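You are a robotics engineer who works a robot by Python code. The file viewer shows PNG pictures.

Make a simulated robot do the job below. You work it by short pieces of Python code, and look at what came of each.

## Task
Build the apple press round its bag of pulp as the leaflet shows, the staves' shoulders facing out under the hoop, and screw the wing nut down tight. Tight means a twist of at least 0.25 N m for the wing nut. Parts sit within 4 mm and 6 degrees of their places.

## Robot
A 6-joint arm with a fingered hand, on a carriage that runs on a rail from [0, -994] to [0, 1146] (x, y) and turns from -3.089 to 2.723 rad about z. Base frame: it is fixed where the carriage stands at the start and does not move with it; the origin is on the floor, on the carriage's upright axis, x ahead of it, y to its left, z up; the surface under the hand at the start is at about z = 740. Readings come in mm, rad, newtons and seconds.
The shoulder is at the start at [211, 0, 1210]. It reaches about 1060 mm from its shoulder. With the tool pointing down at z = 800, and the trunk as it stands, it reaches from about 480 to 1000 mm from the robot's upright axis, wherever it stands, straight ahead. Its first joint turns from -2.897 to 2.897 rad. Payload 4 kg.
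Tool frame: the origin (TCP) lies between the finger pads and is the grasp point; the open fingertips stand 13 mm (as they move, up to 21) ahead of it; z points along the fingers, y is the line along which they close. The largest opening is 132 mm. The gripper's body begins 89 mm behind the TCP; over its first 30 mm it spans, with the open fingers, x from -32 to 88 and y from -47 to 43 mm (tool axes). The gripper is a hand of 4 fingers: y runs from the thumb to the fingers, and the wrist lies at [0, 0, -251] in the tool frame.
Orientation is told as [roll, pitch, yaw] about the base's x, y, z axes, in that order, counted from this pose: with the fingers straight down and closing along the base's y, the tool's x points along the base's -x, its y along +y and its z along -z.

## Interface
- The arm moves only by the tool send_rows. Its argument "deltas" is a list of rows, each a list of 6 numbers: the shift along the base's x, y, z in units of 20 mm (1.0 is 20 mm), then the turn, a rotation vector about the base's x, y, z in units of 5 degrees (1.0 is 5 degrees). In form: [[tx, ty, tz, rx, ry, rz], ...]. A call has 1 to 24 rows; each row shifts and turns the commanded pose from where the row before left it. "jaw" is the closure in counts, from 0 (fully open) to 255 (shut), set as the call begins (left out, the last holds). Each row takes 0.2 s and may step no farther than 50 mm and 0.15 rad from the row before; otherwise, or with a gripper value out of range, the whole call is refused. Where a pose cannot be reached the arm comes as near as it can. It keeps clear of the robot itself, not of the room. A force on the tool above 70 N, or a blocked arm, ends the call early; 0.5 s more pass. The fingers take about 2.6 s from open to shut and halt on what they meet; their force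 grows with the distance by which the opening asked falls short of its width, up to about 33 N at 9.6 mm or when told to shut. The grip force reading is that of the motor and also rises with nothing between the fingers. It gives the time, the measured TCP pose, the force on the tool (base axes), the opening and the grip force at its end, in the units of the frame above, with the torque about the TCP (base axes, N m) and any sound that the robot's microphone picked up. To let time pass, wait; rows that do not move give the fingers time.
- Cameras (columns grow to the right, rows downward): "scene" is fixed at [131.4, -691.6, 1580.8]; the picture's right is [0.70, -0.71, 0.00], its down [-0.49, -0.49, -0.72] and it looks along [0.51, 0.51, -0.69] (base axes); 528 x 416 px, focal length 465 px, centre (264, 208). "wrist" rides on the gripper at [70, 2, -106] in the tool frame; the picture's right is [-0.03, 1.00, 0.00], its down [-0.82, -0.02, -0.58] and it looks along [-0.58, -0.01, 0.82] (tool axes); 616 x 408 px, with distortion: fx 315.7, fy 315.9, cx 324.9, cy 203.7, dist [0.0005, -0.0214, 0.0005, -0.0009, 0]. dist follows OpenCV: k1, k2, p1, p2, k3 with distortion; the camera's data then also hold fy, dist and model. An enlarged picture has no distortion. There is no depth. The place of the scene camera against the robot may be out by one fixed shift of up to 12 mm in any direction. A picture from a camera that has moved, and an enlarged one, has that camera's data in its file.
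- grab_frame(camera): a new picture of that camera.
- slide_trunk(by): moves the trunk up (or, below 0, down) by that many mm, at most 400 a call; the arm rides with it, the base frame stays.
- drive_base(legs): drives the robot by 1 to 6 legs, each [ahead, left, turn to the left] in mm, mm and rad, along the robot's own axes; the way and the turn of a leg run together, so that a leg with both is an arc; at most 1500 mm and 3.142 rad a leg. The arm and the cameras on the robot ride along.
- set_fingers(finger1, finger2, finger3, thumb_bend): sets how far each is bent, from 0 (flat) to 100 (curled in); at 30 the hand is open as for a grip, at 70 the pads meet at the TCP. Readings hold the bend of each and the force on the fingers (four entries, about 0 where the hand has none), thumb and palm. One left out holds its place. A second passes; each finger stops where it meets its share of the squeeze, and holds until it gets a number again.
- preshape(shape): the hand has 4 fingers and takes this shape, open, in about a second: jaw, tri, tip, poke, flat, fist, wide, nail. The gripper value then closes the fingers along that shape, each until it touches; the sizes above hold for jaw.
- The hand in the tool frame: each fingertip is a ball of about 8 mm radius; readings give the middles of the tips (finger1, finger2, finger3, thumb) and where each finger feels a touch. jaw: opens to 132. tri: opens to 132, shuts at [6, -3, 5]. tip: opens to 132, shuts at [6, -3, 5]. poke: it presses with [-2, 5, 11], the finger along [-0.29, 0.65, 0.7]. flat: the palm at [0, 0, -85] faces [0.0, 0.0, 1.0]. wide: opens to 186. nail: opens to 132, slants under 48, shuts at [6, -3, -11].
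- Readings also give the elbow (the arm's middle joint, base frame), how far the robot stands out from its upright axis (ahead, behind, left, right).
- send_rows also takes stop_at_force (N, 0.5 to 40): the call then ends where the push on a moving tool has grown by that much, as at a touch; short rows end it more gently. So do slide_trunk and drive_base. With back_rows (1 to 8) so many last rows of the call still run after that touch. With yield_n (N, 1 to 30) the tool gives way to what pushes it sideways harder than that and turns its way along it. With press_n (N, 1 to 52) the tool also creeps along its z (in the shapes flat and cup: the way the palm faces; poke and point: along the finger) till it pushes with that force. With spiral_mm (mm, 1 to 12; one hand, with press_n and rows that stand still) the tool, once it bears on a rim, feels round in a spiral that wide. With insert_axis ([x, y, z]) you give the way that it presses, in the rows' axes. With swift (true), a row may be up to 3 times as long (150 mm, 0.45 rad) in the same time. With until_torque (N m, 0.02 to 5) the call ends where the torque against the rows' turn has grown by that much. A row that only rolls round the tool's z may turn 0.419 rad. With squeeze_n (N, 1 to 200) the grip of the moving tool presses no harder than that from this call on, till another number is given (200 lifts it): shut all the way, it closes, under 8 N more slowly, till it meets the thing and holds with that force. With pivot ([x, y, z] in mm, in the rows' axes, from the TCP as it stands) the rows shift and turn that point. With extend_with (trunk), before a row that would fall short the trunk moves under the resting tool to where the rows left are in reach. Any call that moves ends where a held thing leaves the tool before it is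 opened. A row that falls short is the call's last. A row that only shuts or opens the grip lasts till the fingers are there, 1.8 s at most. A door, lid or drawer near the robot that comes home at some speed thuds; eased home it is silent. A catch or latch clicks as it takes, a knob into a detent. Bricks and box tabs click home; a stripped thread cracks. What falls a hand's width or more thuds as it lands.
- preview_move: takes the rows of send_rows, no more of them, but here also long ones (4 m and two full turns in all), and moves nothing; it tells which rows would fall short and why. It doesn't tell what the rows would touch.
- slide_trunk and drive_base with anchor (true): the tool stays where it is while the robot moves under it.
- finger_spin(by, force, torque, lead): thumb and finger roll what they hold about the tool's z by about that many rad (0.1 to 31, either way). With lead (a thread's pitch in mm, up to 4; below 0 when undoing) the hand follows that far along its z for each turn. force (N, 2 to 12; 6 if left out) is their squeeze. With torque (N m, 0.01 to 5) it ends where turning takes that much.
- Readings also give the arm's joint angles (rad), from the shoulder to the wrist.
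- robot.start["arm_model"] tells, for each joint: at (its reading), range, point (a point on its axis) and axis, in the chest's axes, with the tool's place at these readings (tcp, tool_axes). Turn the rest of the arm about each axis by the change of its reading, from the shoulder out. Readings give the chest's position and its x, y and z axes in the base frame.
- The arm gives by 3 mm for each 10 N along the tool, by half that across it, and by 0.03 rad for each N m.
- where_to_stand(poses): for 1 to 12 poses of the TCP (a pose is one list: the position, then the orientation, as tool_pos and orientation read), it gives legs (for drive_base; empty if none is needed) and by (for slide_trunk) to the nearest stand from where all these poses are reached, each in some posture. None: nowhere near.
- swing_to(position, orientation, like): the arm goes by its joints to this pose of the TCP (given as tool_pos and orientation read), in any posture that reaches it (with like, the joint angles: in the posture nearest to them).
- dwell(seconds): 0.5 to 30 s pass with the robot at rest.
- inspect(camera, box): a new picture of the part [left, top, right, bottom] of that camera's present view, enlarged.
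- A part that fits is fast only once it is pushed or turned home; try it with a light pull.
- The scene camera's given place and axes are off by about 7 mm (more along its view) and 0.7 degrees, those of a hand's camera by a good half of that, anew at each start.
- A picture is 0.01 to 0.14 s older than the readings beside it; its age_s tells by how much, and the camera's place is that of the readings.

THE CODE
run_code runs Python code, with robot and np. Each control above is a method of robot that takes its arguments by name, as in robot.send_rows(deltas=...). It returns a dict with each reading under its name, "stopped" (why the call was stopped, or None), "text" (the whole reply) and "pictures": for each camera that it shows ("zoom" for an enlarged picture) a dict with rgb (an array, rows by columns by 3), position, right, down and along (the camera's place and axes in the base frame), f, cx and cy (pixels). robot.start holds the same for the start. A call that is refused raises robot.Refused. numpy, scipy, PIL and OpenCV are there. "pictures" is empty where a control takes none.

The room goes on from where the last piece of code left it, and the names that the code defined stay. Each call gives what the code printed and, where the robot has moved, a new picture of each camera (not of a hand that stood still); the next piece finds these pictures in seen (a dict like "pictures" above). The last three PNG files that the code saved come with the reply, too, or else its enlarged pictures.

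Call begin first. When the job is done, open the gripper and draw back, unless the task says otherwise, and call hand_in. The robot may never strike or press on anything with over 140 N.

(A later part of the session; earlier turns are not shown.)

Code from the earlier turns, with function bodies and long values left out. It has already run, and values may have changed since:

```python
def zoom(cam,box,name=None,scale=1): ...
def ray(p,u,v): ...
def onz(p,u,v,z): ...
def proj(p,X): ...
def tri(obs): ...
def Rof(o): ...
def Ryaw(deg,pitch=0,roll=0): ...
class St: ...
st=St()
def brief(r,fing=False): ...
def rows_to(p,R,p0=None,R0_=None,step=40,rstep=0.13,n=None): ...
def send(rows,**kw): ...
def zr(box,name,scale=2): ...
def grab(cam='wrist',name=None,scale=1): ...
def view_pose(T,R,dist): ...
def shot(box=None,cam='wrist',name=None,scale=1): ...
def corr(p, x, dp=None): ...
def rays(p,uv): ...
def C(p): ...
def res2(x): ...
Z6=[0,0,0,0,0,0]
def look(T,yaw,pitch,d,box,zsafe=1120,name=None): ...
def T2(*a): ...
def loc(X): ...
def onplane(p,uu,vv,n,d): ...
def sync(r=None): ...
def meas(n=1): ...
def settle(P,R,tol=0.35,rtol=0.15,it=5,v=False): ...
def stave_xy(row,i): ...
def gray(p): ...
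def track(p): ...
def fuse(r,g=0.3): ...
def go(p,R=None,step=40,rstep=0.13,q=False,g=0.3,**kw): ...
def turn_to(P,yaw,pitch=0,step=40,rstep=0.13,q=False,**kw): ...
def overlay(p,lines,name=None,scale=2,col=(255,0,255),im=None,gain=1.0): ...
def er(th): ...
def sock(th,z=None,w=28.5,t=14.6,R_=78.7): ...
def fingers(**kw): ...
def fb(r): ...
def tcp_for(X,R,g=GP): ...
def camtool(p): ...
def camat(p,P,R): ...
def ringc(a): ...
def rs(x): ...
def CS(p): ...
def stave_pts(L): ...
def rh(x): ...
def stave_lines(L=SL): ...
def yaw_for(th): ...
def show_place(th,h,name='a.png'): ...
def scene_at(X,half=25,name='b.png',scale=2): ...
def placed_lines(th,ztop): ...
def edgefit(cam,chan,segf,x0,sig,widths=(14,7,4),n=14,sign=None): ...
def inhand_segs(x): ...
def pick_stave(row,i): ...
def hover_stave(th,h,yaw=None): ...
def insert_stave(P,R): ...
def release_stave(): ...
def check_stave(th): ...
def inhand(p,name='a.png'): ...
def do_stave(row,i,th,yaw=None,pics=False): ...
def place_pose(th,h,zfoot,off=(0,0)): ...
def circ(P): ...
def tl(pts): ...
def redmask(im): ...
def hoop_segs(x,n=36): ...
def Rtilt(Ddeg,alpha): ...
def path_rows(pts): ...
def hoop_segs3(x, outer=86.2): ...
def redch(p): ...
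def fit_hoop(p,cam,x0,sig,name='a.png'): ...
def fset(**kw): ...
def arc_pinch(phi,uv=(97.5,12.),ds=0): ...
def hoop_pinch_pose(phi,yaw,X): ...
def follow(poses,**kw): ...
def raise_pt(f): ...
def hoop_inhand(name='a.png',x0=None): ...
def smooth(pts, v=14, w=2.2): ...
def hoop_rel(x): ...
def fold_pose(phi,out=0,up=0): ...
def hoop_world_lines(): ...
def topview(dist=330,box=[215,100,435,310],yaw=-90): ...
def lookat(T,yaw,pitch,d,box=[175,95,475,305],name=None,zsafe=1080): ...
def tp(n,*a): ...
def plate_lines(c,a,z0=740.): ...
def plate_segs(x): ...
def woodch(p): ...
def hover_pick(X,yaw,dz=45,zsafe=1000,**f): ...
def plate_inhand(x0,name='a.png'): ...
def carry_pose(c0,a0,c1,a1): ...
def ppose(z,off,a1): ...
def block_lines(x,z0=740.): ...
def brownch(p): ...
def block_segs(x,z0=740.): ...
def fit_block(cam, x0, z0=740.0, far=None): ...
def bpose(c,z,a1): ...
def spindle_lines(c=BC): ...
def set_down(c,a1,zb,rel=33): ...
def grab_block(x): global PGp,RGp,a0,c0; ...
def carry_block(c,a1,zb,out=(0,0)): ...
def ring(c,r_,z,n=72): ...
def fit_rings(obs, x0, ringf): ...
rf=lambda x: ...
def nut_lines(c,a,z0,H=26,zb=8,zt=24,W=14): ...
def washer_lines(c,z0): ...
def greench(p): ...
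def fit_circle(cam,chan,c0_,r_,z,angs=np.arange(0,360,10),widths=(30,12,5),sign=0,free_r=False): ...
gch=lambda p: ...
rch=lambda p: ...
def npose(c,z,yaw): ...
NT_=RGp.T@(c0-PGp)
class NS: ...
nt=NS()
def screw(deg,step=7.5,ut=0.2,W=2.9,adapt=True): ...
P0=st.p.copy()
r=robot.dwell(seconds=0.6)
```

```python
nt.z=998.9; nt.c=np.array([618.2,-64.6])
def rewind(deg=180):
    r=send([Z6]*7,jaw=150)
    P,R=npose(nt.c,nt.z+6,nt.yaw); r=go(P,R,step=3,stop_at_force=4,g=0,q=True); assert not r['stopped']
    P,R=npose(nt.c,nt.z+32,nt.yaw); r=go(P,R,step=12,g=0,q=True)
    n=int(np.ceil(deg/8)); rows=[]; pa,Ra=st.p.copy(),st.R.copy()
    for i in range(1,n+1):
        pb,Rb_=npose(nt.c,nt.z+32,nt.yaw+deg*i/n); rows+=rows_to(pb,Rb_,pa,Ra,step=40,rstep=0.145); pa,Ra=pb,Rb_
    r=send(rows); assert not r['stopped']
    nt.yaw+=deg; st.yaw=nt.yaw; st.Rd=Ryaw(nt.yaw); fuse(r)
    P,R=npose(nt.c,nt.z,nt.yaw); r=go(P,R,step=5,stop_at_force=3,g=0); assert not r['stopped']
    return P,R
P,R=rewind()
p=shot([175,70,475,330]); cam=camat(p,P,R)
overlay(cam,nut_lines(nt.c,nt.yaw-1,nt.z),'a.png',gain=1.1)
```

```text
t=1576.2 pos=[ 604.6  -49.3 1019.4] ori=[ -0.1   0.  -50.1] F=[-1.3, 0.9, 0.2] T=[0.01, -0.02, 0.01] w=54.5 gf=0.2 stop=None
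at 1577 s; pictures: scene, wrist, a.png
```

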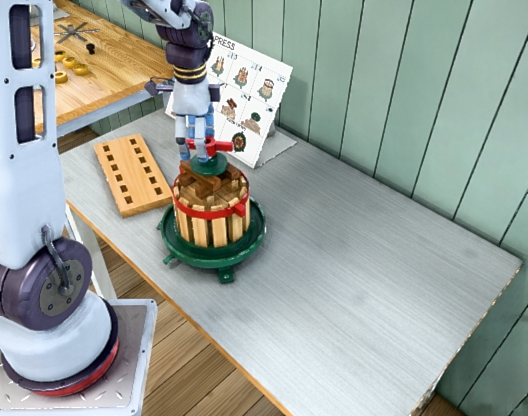

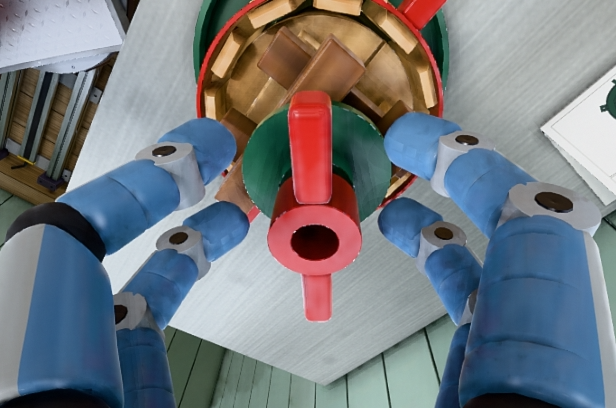

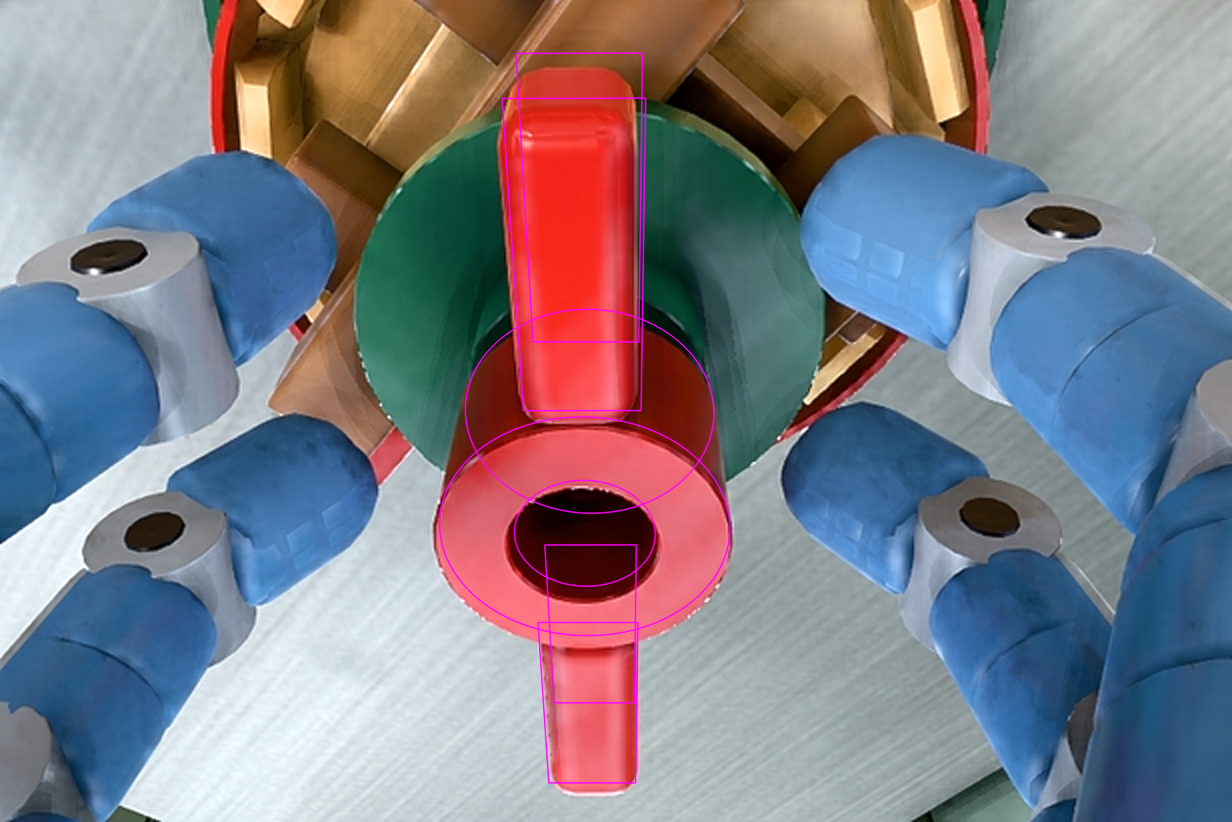

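```python
def regrip(sq=16):
    r=send([Z6]*3,jaw=255,squeeze_n=sq); r=robot.dwell(seconds=0.7); st.last=r
    print('grip',r['bend'],r['finger forces'][:5],r['mean force'],r['wrist_torque'])
    F=np.array(r['mean force']); nt.c+=np.clip(F[:2]/6.7*0.5,-0.5,0.5); return r
def stroke(chunk=45,n=4,ut=0.15):
    for k in range(n):
        s,F,Tn=screw(chunk,step=5,ut=ut,W=2.0)
        if s or abs(F).max()>12 or Tn[2]>0.15: return False
    return True
regrip()
ok=stroke()
if ok:
    P,R=rewind(); regrip(); ok=stroke()
print(ok,nt.c,nt.z)
p=shot([175,70,475,330],name='a.png',scale=2)
```

```text
grip [68.0, 60.0, 61.0, 67.0] [14.5, 14.0, 13.4, 0.1, 13.8] [0.5, 1.28, -0.12] [0.03, 0.01, 0.02]
tot=365 yaw=-95 z=998.40 tcp=[619.4, -45.2, 1017.5] Fend=[-0.9, 2.4, -0.2] Tend=-0.03 F=[-1.3  2.3  0.7] Tnut=[-0. -0.  0.] q7=0.428 ff=[13.6, 14.0, 14.9, 0.0, 14.6] snd=None
tot=410 yaw=-140 z=998.20 tcp=[632.6, -51.2, 1018.6] Fend=[0.9, -0.6, 0.0] Tend=0.04 F=[ 1.1 -1.2 -0.2] Tnut=[-0.  -0.   0.1] q7=1.183 ff=[14.3, 15.3, 13.4, 0.0, 14.0] snd=None
tot=455 yaw=-185 z=997.84 tcp=[637.3, -65.4, 1018.5] Fend=[2.2, -3.7, 0.8] Tend=0.14 F=[ 2.5 -3.2  1.4] Tnut=[-0. -0.  0.] q7=1.948 ff=[14.2, 16.6, 13.1, 0.0, 14.8] snd=None
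tot=500 yaw=-230 z=997.78 tcp=[630.2, -78.3, 1017.5] Fend=[1.0, -3.0, 0.7] Tend=0.04 F=[ 0.7 -4.5  0.6] Tnut=[0.1 0.1 0. ] q7=2.71 ff=[13.7, 15.6, 13.1, 0.0, 13.9] snd=None
t=1603.3 pos=[ 607.2  -50.7 1016.4] ori=[  0.1  -0.1 -49.9] F=[0.6, 0.3, -0.7] T=[-0.02, 0.01, 0.0] w=55.4 gf=0.0 stop=None
grip [68.0, 61.0, 60.0, 66.0] [10.1, 10.4, 10.0, 0.0, 10.4] [0.88, -0.89, 0.03] [-0.05, -0.02, 0.0]
tot=545 yaw=-95 z=997.57 tcp=[618.9, -47.4, 1015.8] Fend=[0.9, -3.9, 0.0] Tend=0.07 F=[ 1.1 -4.1 -0.1] Tnut=[ 0.1 -0.   0.1] q7=0.433 ff=[13.8, 15.0, 13.4, 0.0, 14.3] snd=None
tot=590 yaw=-140 z=997.23 tcp=[630.9, -53.6, 1015.2] Fend=[-1.5, -2.3, -0.1] Tend=0.06 F=[-2.4 -3.1  0.6] Tnut=[ 0.  -0.   0.1] q7=1.192 ff=[14.1, 15.0, 14.1, 0.0, 14.6] snd=None
tot=635 yaw=-185 z=997.03 tcp=[635.3, -64.6, 1014.1] Fend=[-5.3, -4.0, 0.4] Tend=0.08 F=[-5.6 -3.1  0.2] Tnut=[-0.  -0.1  0.1] q7=1.943 ff=[14.3, 16.0, 12.5, 0.0, 14.4] snd=None
tot=680 yaw=-230 z=996.74 tcp=[629.1, -77.7, 1013.8] Fend=[-4.8, 4.1, -0.4] Tend=0.06 F=[-6.5  3.5  0.4] Tnut=[-0.1 -0.1  0. ] q7=2.712 ff=[15.2, 16.0, 13.1, 0.0, 15.1] snd=None
True [617.6 -65.6] 996.992727272727
at 1618 s; pictures: scene, wrist, a.png
```

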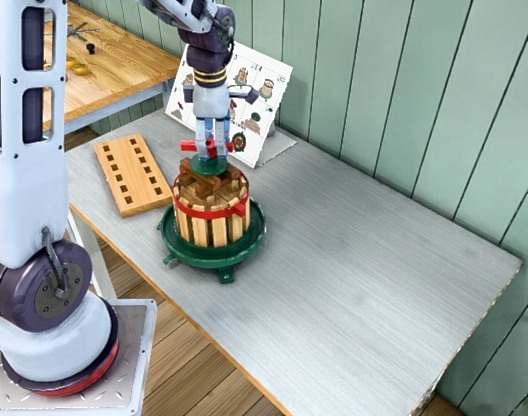

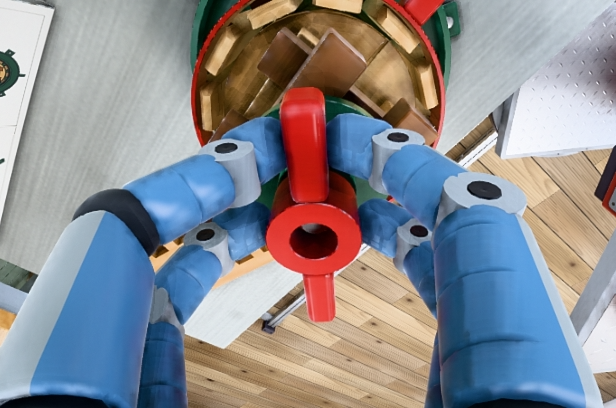

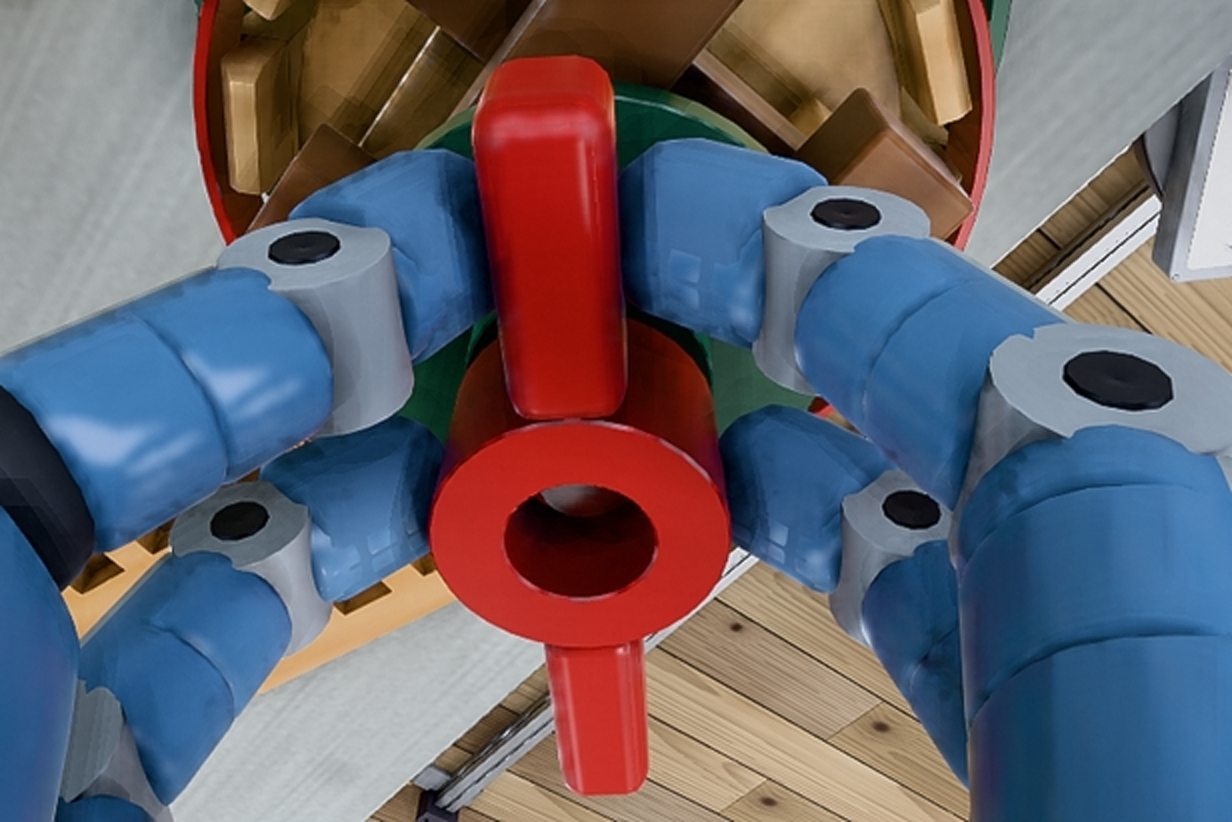

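```python
r=send([Z6]*7,jaw=150); r=robot.dwell(seconds=0.6); fuse(r,0.8)
r=go(st.p+[0,0,8],step=3,stop_at_force=4,g=0.4); r=go(st.p+[0,0,40],step=12,g=0.4)
AX=np.array([618.0,-64.5])
def spin_to(yaw,z,step=8,**kw):
    y0=st.yaw; n=max(1,int(np.ceil(abs(yaw-y0)/step))); rows=[]; pa,Ra=st.p.copy(),st.R.copy(); p0=st.p.copy(); P=np.r_[AX,z]
    for i in range(1,n+1):
        pb,Rb_=p0+(P-p0)*i/n,Ryaw(y0+(yaw-y0)*i/n); rows+=rows_to(pb,Rb_,pa,Ra,step=40,rstep=0.145); pa,Ra=pb,Rb_
    r=send(rows,**kw)
    if r['stopped']:
        y=np.degrees(r['orientation'][2]); st.yaw=y+360*np.round(((y0+yaw)/2-y)/360)
    else: st.yaw=yaw
    st.Rd=Ryaw(st.yaw); return r
r=spin_to(52,1065); fuse(r,0.5); brief(r)
r=fset(finger1=47,finger3=47,finger2=14,thumb_bend=14)
r=go(np.r_[AX,1050],step=8,g=0.5)
p=shot([150,50,490,277]); cam=camat(p,st.p,st.R)
x,inf=fit_circle(cam,rch(cam),AX,9.7,994.4+26.1,sign=1,free_r=True,widths=(20,8,4)); print(np.round(x,2),inf)
overlay(cam,nut_lines(x[:2],-46,994.4),'a.png',gain=1.1)
```

```text
t=1623.5 pos=[ 630.9  -78.  1021.3] ori=[ -0.2  -0.1 130. ] F=[0.1, 0.5, 0.3] T=[0.03, 0.0, 0.02] w=54.0 gf=0.1 stop=None
t=1624.7 pos=[ 631.2  -77.9 1063. ] ori=[ -0.2  -0.1 130. ] F=[0.0, 0.3, 0.3] T=[0.0, 0.02, -0.03] w=54.0 gf=0.0 stop=None
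t=1632.8 pos=[ 621.1  -62.7 1065.9] ori=[ 0.2  0.2 52.3] F=[0.8, 0.5, -0.9] T=[0.0, -0.02, 0.0] w=54.0 gf=0.0 stop=None
   bend=[47.0, 33.0, 47.0, 35.0] ff=[0.0, 0.1, 0.0, 0.0, 0.1, 0.1] tips=[[18.0, 46.2, 4.7], [-18.1, 69.6, 3.5], [-18.5, -45.4, 4.7], [18.7, -73.9, 2.8]] touch=None F=[0.2, 0.2, -0.6] T=[0.0, 0.0, 0.04] gf=0.1
t=1635.4 pos=[ 616.9  -63.4 1050.7] ori=[ 0.2  0.2 52. ] F=[-0.3, -0.2, 0.8] T=[-0.02, -0.03, 0.02] w=116.1 gf=0.0 stop=None
[617.9 -64.8   9.5] (36, 0.06)
at 1636 s; pictures: scene, wrist, a.png
```

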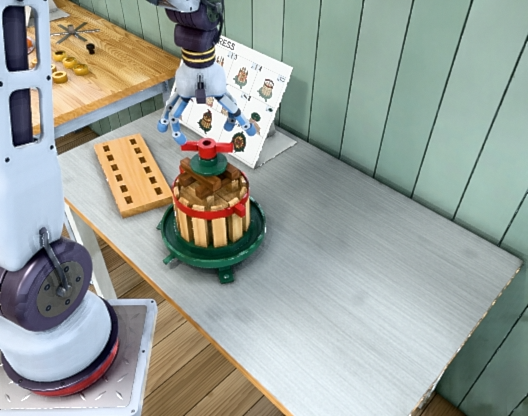

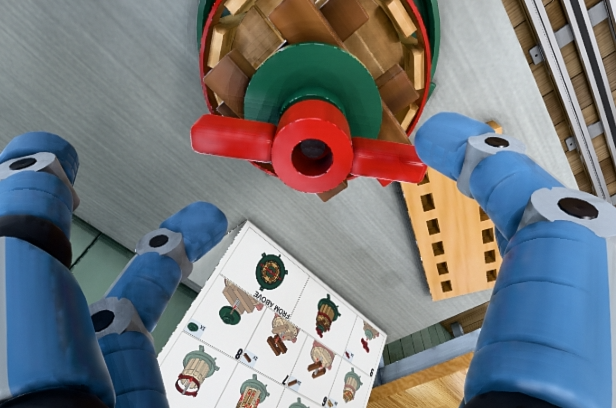

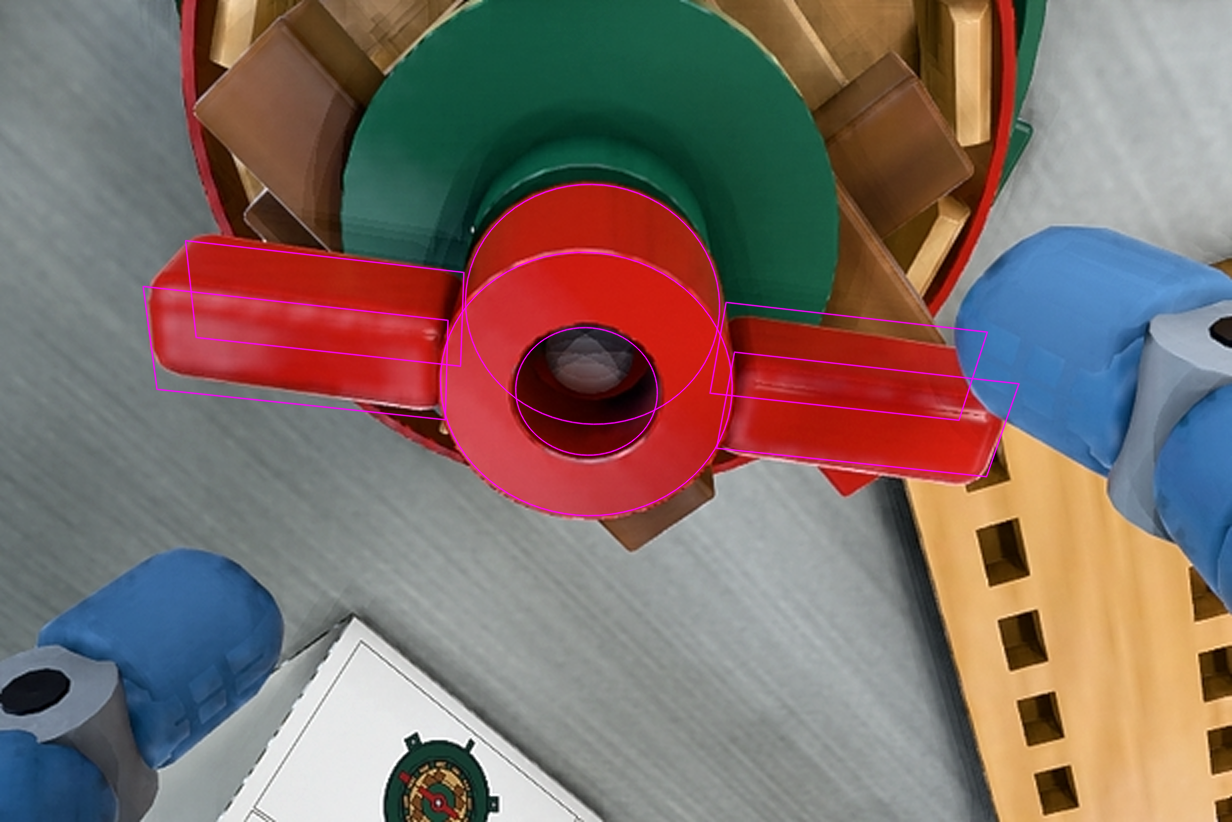

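```python
r=fset(finger1=47,finger3=47,finger2=14,thumb_bend=14)
AX=np.array([617.9,-64.7])
nt.z=994.4
r=go(np.r_[AX,nt.z+21.5],step=4,stop_at_force=3,g=0.4); assert not r['stopped']
def torque(n=4):
    T=[];F=[]
    for i in range(n):
        r=robot.dwell(seconds=0.5); T.append(r['wrist_torque']); F.append(r['mean force'])
    st.last=r; return np.mean(T,0),np.mean(F,0),r
def push(deg,step=5,ut=0.15,n=1,follow_z=True):
    y0=st.yaw; z=nt.z+21.5-(4*deg/360 if follow_z else 0)
    r=spin_to(y0-deg,z,step=step,until_torque=ut); s=r['stopped']; Te=r['wrist_torque'][2]
    d=y0-st.yaw
    if follow_z: nt.z-=4*d/360
    T,F,r=torque(n)
    if np.abs(F).max()<2 and not s: 
        e=np.array(r['tool_pos'])-st.p; st.p=st.p+0.25*e
    print(f"yaw={st.yaw:.1f} read={np.degrees(r['orientation'][2]):.1f} z={nt.z:.2f} tcp={r['tool_pos']} Tend={Te} T={np.round(T,3)} F={np.round(F,1)} ff={r['finger forces'][:5]} touch={r.get('touch')} stop={s}")
    return s,T,F
T0,F0,_=torque(6); print('baseline',T0,F0)
for d in [15,15,45,45]:
    s,T,F=push(d)
    if s: break
p=shot([150,80,490,307],name='a.png',scale=2)
```

```text
bend=[47.0, 14.0, 47.0, 23.0] ff=[0.0, 0.1, 0.0, 0.0, 0.0, 0.1] tips=[[18.0, 46.2, 4.7], [-17.5, 91.3, -3.3], [-18.5, -45.4, 4.7], [18.9, -90.7, -3.6]] touch=None F=[0.1, 0.8, 0.3] T=[-0.03, 0.0, -0.03] gf=0.2
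t=1639.8 pos=[ 618.9  -65.1 1017.8] ori=[ 0.2  0.2 52. ] F=[-0.1, -0.3, 1.0] T=[-0.06, 0.01, 0.01] w=123.1 gf=0.1 stop=None
baseline [-0. -0. -0.] [ 0.1 -0.1 -0.1]
yaw=37.0 read=36.9 z=994.23 tcp=[618.8, -66.6, 1016.7] Tend=0.02 T=[ 0.  -0.   0.1] F=[-0.6 -0.5 -0.3] ff=[0.4, 0.0, 0.1, 0.0, 0.0] touch=[[10.9, 52.1, -4.4], None, None, None] stop=None
yaw=22.0 read=21.9 z=994.07 tcp=[618.6, -65.1, 1017.3] Tend=0.04 T=[ 0. -0.  0.] F=[ 0.3 -0.3 -0.4] ff=[0.4, 0.0, 0.3, 0.1, 0.0] touch=[[11.2, 53.4, -4.5], None, None, None] stop=None
yaw=-23.0 read=-23.1 z=993.57 tcp=[617.3, -64.9, 1013.3] Tend=0.03 T=[0. 0. 0.] F=[ 0.1 -0.1  0.3] ff=[0.2, 0.1, 0.3, 0.0, 0.0] touch=[None, None, [-10.6, -53.7, -7.7], None] stop=None
yaw=-68.0 read=-68.3 z=993.07 tcp=[618.0, -64.5, 1014.6] Tend=0.05 T=[ 0. -0.  0.] F=[-0.1 -0.5  0.2] ff=[0.2, 0.0, 0.2, 0.1, 0.0] touch=None stop=None
at 1652 s; pictures: scene, wrist, a.png
```

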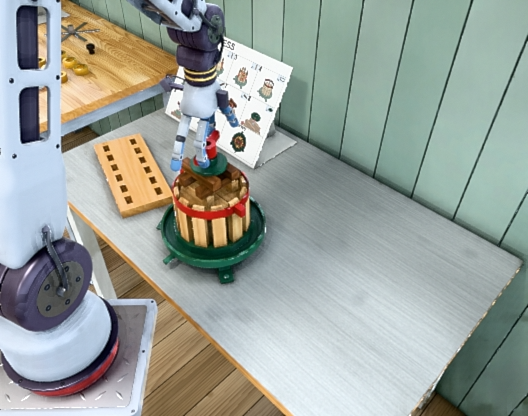

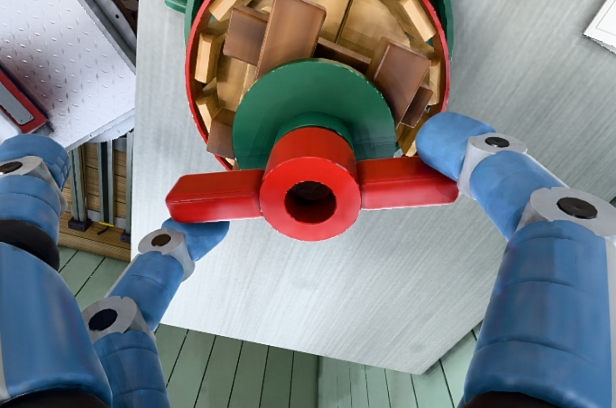

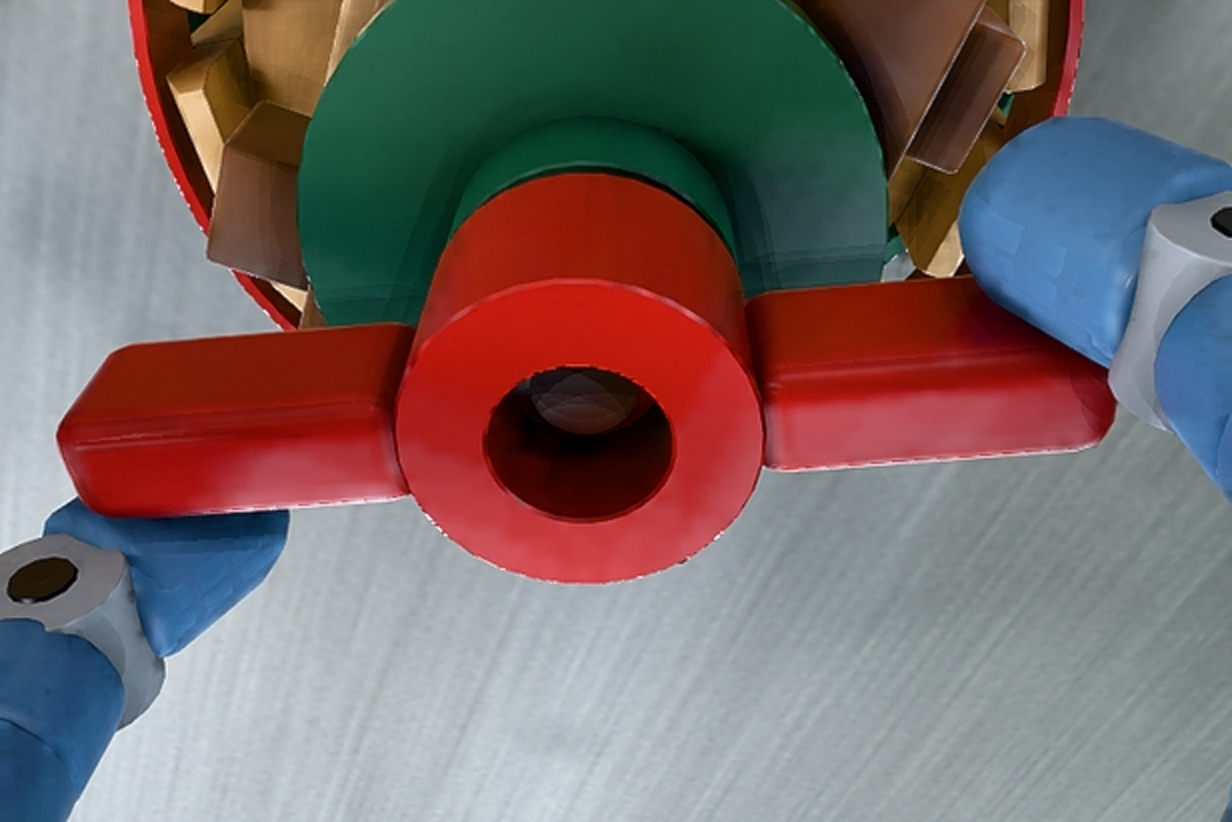

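```python
def push(deg,step=5,ut=0.15,n=1,follow_z=True):
    y0=st.yaw; z=nt.z+21.5-(4*deg/360 if follow_z else 0)
    r=spin_to(y0-deg,z,step=step,until_torque=ut); s=r['stopped']; Te=r['wrist_torque'][2]; snd=r.get('sound')
    d=y0-st.yaw
    if follow_z: nt.z-=4*d/360
    T,F,r=torque(n)
    if np.abs(F).max()<2 and not s: 
        e=np.array(r['tool_pos'])-st.p; st.p=st.p+0.25*e
    print(f"yaw={st.yaw:.1f} read={np.degrees(r['orientation'][2]):.1f} z={nt.z:.2f} tcp={r['tool_pos']} Tend={Te} Tz={T[2]:.3f} F={np.round(F,1)} ff={r['finger forces'][:3]} touch={r.get('touch')} stop={s} snd={snd}")
    return s,T,F
def fork_rewind():
    r=spin_to(st.yaw+12,nt.z+21.5,step=6)
    r=go(np.r_[AX,nt.z+21.5+30],step=10,g=0.3,q=True)
    r=spin_to(st.yaw+180,nt.z+21.5+30); fuse(r,0.4)
    r=go(np.r_[AX,nt.z+21.5],step=5,stop_at_force=3,g=0.3); assert not r['stopped']
r=spin_to(st.yaw+10,nt.z+21.5,step=5)
r=fset(finger1=52,finger3=52)
for d in [42,45,45,45]:
    s,T,F=push(d)
    if s or T[2]>0.12: break
else:
    nt.z-=0  # stroke done
    fork_rewind()
p=shot([150,80,490,307]); cam=camat(p,st.p,st.R)
overlay(cam,nut_lines(AX,st.yaw-12+93,nt.z),'a.png',gain=1.1)
```

```text
bend=[52.0, 14.0, 51.0, 19.0] ff=[0.0, 0.0, 0.1, 0.1, 0.1, 0.0] tips=[[18.7, 37.4, 5.6], [-17.5, 91.3, -3.3], [-19.0, -38.3, 5.9], [18.4, -92.7, -3.9]] touch=None F=[-0.6, 0.4, 0.2] T=[0.02, 0.02, 0.02] gf=0.1
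yaw=-100.0 read=-100.0 z=992.60 tcp=[618.3, -63.2, 1015.0] Tend=0.07 Tz=0.020 F=[-0.1 -0.2  0.2] ff=[0.1, 0.0, 0.5] touch=[None, None, [-10.5, -47.0, -6.9], None] stop=None snd=None
yaw=-145.0 read=-145.2 z=992.10 tcp=[618.5, -65.3, 1012.4] Tend=0.04 Tz=0.010 F=[-0.1  0.3  0.3] ff=[0.8, 0.0, 0.2] touch=[[10.4, 48.0, -6.5], None, None, None] stop=None snd=None
yaw=-190.0 read=169.8 z=991.60 tcp=[618.5, -64.1, 1012.8] Tend=0.01 Tz=0.040 F=[-0.3  0.1  0.3] ff=[0.2, 0.0, 0.4] touch=[None, None, [-11.2, -48.0, -6.5], None] stop=None snd=None
yaw=-235.0 read=124.8 z=991.10 tcp=[616.6, -63.6, 1013.7] Tend=0.04 Tz=0.020 F=[ 0.1 -0.1 -0.2] ff=[0.3, 0.1, 0.2] touch=None stop=None snd=None
t=1673.8 pos=[ 617.4  -64.6 1013.8] ori=[  0.   -0.1 -43. ] F=[0.8, 0.2, 0.1] T=[0.02, 0.02, 0.01] w=115.1 gf=0.1 stop=None
at 1674 s; pictures: scene, wrist, a.png
```

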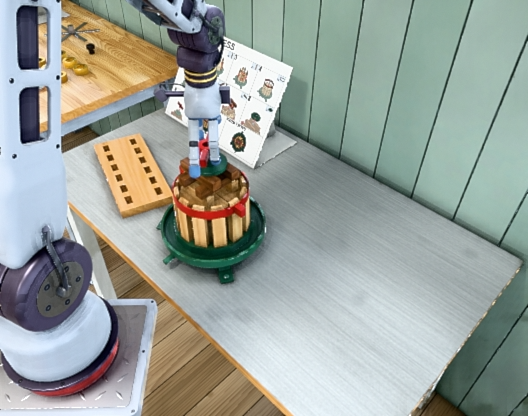

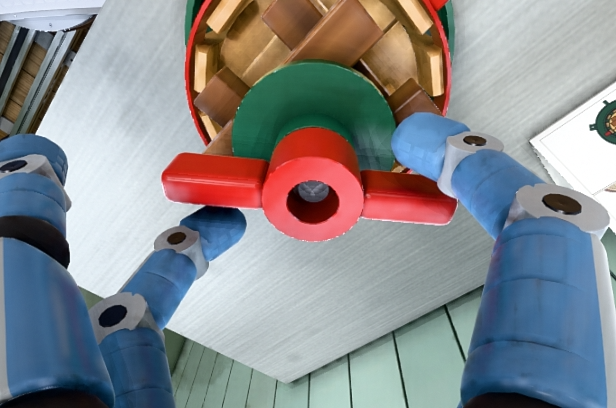

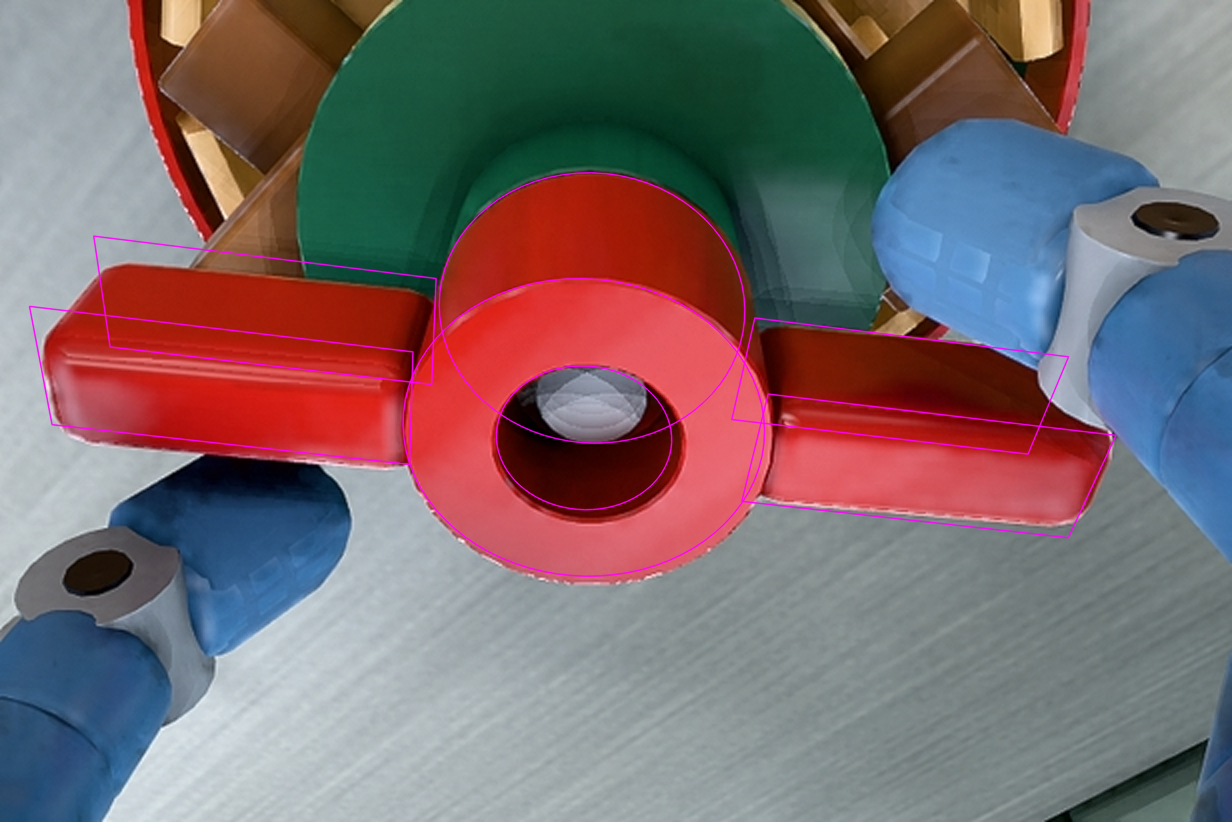

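```python
for d in [42,30,30,30,20,20,20]:
    s,T,F=push(d,step=3,ut=0.15,n=2)
    if s or T[2]>0.10: break
p=shot([150,80,490,307],name='a.png',scale=2)
```

```text
yaw=-85.0 read=-84.7 z=990.63 tcp=[618.3, -65.6, 1010.9] Tend=0.06 Tz=0.055 F=[-0.3  0.9 -0. ] ff=[0.9, 0.0, 0.0] touch=[[11.0, 48.3, -8.1], None, None, None] stop=None snd=None
yaw=-115.0 read=-114.8 z=990.30 tcp=[618.2, -64.9, 1012.2] Tend=0.01 Tz=0.035 F=[ 0.3  0.5 -0.1] ff=[0.5, 0.0, 0.0] touch=[[11.5, 47.0, -7.4], None, None, None] stop=None snd=None
yaw=-145.0 read=-145.2 z=989.97 tcp=[617.1, -65.9, 1010.5] Tend=-0.01 Tz=0.020 F=[ 0.2 -0.   0.3] ff=[0.3, 0.1, 0.2] touch=None stop=None snd=None
yaw=-175.0 read=-175.1 z=989.63 tcp=[618.1, -64.6, 1010.1] Tend=0.03 Tz=0.015 F=[ 0.8  0.1 -0.2] ff=[0.5, 0.1, 0.1] touch=[[10.4, 46.0, -7.0], None, None, None] stop=None snd=None
yaw=-195.0 read=165.0 z=989.41 tcp=[618.1, -64.6, 1009.9] Tend=0.02 Tz=0.035 F=[0.4 0.1 0. ] ff=[0.4, 0.0, 0.0] touch=None stop=None snd=None
yaw=-215.0 read=145.1 z=989.19 tcp=[618.6, -64.7, 1009.9] Tend=0.01 Tz=0.045 F=[-0.3  0.2  0. ] ff=[0.1, 0.1, 0.3] touch=[None, None, [-11.1, -46.5, -6.4], None] stop=None snd=None
yaw=-235.0 read=124.8 z=988.97 tcp=[618.3, -64.8, 1009.9] Tend=0.02 Tz=0.035 F=[-0.5  0.1  0. ] ff=[0.2, 0.0, 0.5] touch=[None, None, [-11.1, -46.7, -6.0], None] stop=None snd=None
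at 1698 s; pictures: scene, wrist, a.png
```

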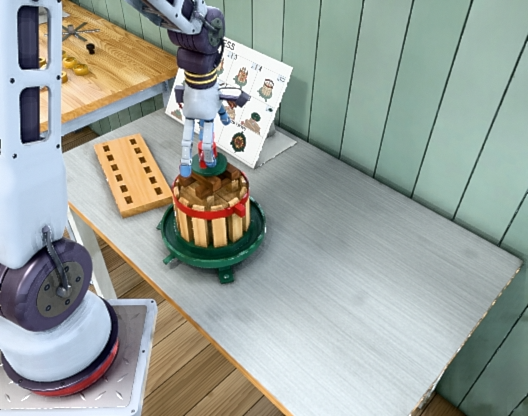

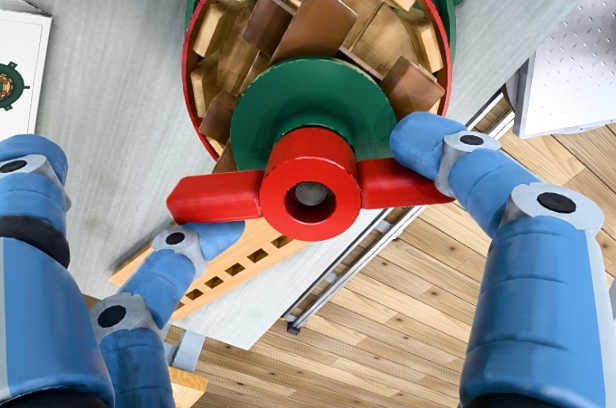

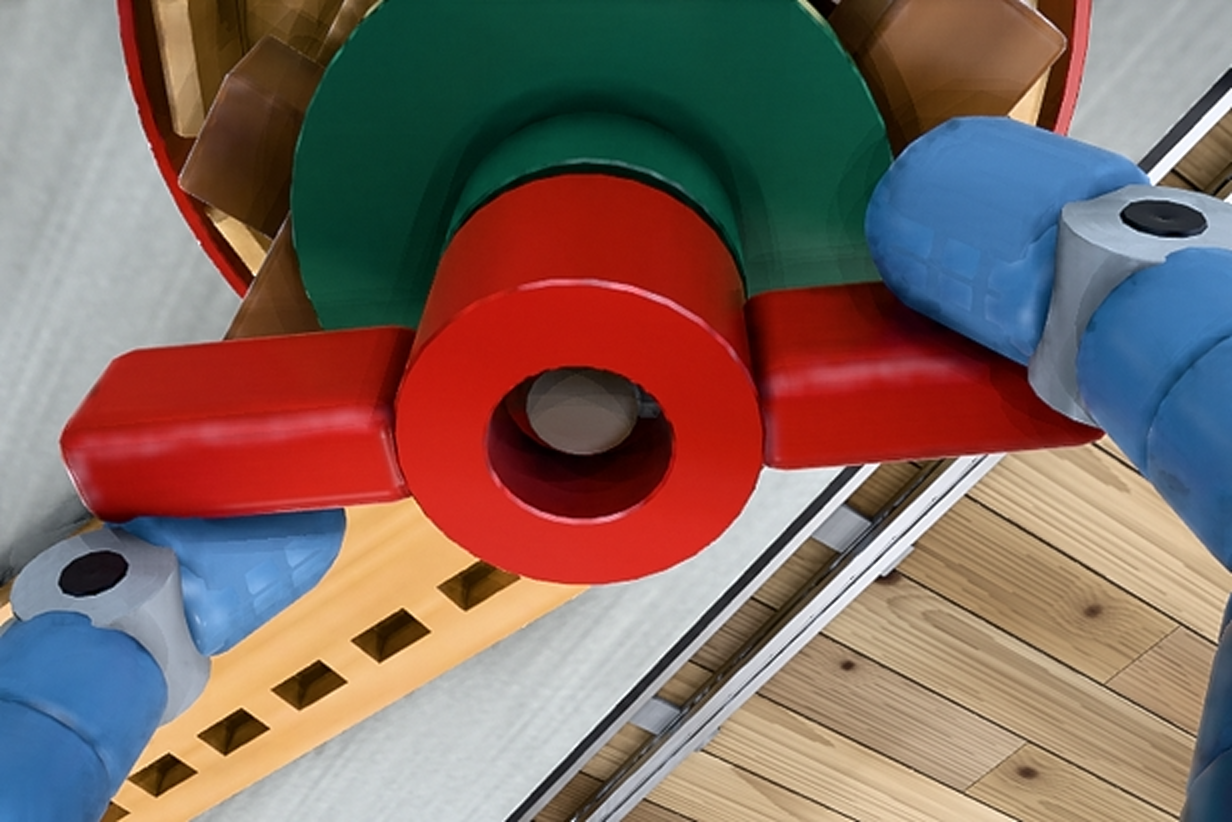

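```python
fork_rewind()
for d in [22,15,15,15,15,15,15,20,20,20,20]:
    s,T,F=push(d,step=2.5,ut=0.15,n=2)
    if s or T[2]>0.10: break
p=shot([150,80,490,307],name='a.png',scale=2)
```

```text
t=1706.7 pos=[ 618.2  -65.  1011.2] ori=[  0.1  -0.2 -43.2] F=[0.1, 0.3, -0.5] T=[-0.01, 0.02, 0.02] w=115.8 gf=0.1 stop=None
yaw=-65.0 read=-64.6 z=988.72 tcp=[618.5, -64.6, 1010.4] Tend=0.04 Tz=0.020 F=[-0.1  0.1 -0.1] ff=[0.6, 0.0, 0.3] touch=[[10.5, 48.7, -7.3], None, [-10.8, -47.0, -6.3], None] stop=None snd=None
yaw=-80.0 read=-79.9 z=988.56 tcp=[616.8, -64.2, 1010.1] Tend=0.05 Tz=0.025 F=[ 0.  -0.2  0.1] ff=[0.2, 0.0, 0.5] touch=[None, None, [-10.6, -46.7, -7.0], None] stop=None snd=None
yaw=-95.0 read=-94.6 z=988.39 tcp=[616.0, -65.3, 1010.3] Tend=0.02 Tz=0.025 F=[-0.3  0.7  0. ] ff=[0.4, 0.0, 0.0] touch=[[10.1, 46.6, -5.6], None, None, None] stop=None snd=None
yaw=-110.0 read=-109.7 z=988.22 tcp=[616.9, -64.4, 1010.7] Tend=0.06 Tz=0.035 F=[-0.   0.   0.2] ff=[0.2, 0.0, 0.3] touch=None stop=None snd=None
yaw=-125.0 read=-124.7 z=988.06 tcp=[616.7, -64.5, 1010.5] Tend=0.03 Tz=0.030 F=[0.3 0.5 0.1] ff=[0.4, 0.0, 0.0] touch=None stop=None snd=None
yaw=-140.0 read=-139.6 z=987.89 tcp=[618.4, -64.7, 1010.6] Tend=0.06 Tz=0.010 F=[ 0.  -0.2 -0.2] ff=[0.5, 0.0, 0.3] touch=[[11.0, 44.8, -6.1], None, None, None] stop=None snd=None
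yaw=-155.0 read=-154.8 z=987.72 tcp=[617.8, -64.4, 1008.6] Tend=0.03 Tz=0.075 F=[-0.2 -0.2  0. ] ff=[0.2, 0.0, 0.4] touch=None stop=None snd=None
yaw=-175.0 read=-174.6 z=987.50 tcp=[617.7, -64.4, 1008.6] Tend=0.06 Tz=0.005 F=[-0.4 -0.4  0.3] ff=[0.4, 0.0, 0.7] touch=[None, None, [-10.5, -48.3, -7.2], None] stop=None snd=None
yaw=-195.0 read=165.4 z=987.28 tcp=[618.7, -64.1, 1008.8] Tend=0.1 Tz=0.120 F=[-1.9  0.   0. ] ff=[0.3, 0.0, 2.1] touch=[None, None, [-11.3, -46.4, -4.8], None] stop=None snd=None
at 1733 s; pictures: scene, wrist, a.png
```

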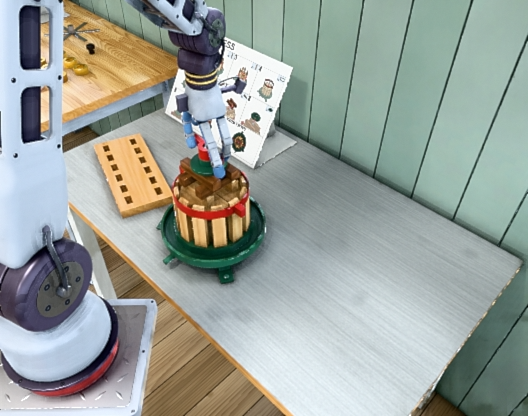

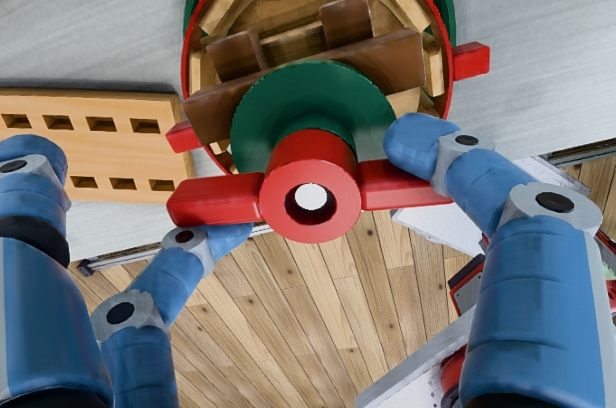

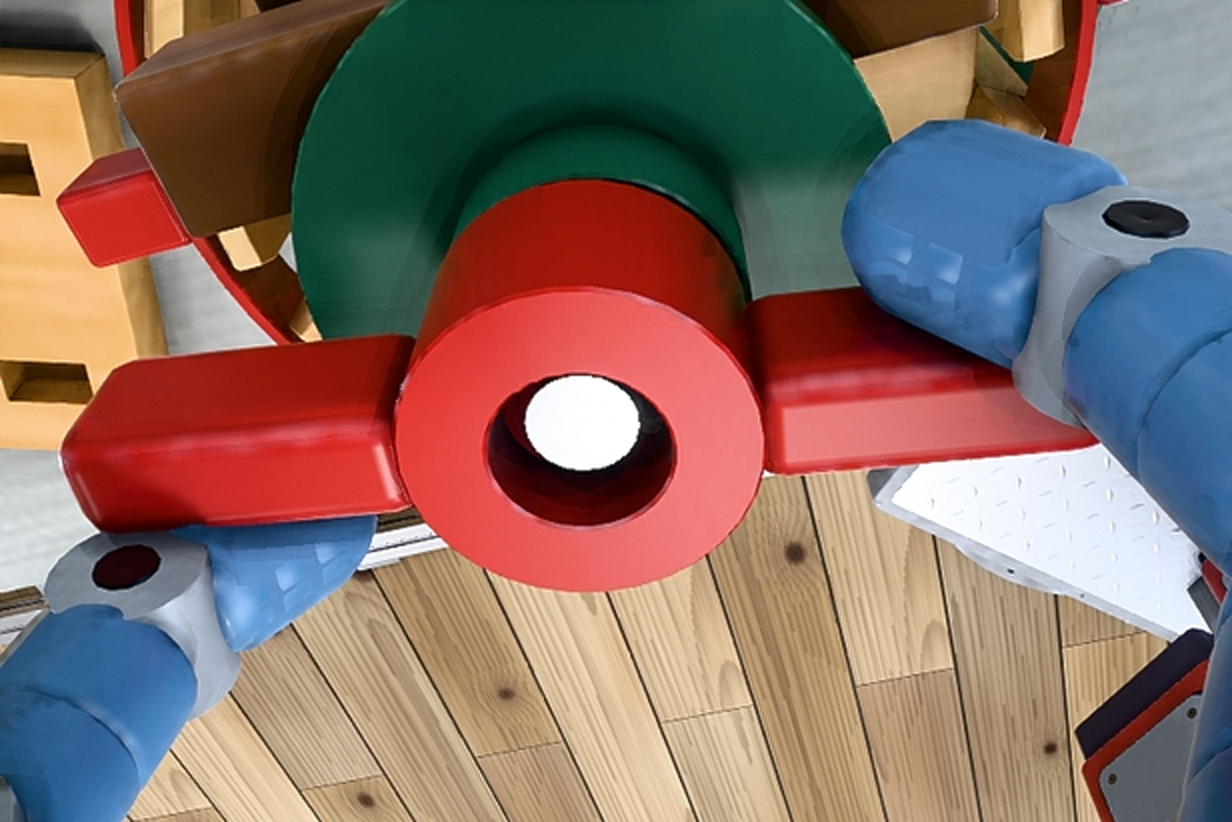

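```python
for k in range(8):
    s,T,F=push(3,step=1.0,ut=0.3,n=5,follow_z=False)
    if s or T[2]>0.27: break
p=shot([110,20,530,300],name='a.png',scale=2)
```

```text
yaw=-198.0 read=162.3 z=987.28 tcp=[618.2, -64.3, 1008.6] Tend=0.15 Tz=0.130 F=[0.  0.7 0.2] ff=[1.5, 0.0, 1.7] touch=[[12.2, 44.3, -6.4], None, [-12.1, -44.1, -5.1], None] stop=None snd=None
yaw=-201.0 read=159.5 z=987.28 tcp=[618.3, -64.0, 1008.4] Tend=0.2 Tz=0.146 F=[0.1 0.2 0.7] ff=[1.8, 0.0, 2.0] touch=[[11.7, 44.0, -5.9], None, [-11.9, -47.9, -7.4], None] stop=None snd=None
yaw=-204.0 read=156.6 z=987.28 tcp=[618.3, -63.9, 1008.5] Tend=0.21 Tz=0.174 F=[0.1 0.1 0.1] ff=[2.0, 0.1, 2.1] touch=[[11.9, 43.9, -6.1], None, [-11.8, -43.4, -5.3], None] stop=None snd=None
yaw=-207.0 read=153.5 z=987.28 tcp=[618.4, -63.8, 1008.6] Tend=0.21 Tz=0.208 F=[ 0.1 -0.1  0.1] ff=[2.3, 0.0, 2.2] touch=[[12.4, 44.1, -5.0], None, [-12.4, -43.2, -3.1], None] stop=None snd=None
yaw=-210.0 read=150.3 z=987.28 tcp=[618.1, -66.0, 1008.0] Tend=0.29 Tz=0.248 F=[-2.5 -0.4  0.1] ff=[1.5, 0.0, 3.5] touch=[[11.8, 44.2, -7.4], None, [-11.4, -46.5, -4.4], None] stop=None snd=None
yaw=-213.0 read=147.7 z=987.28 tcp=[618.5, -65.5, 1007.9] Tend=0.3 Tz=0.282 F=[-2.5 -0.7 -0. ] ff=[1.6, 0.0, 3.6] touch=[[12.1, 43.9, -5.7], None, [-12.9, -47.0, -6.1], None] stop=None snd=None
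at 1754 s; pictures: scene, wrist, a.png
```

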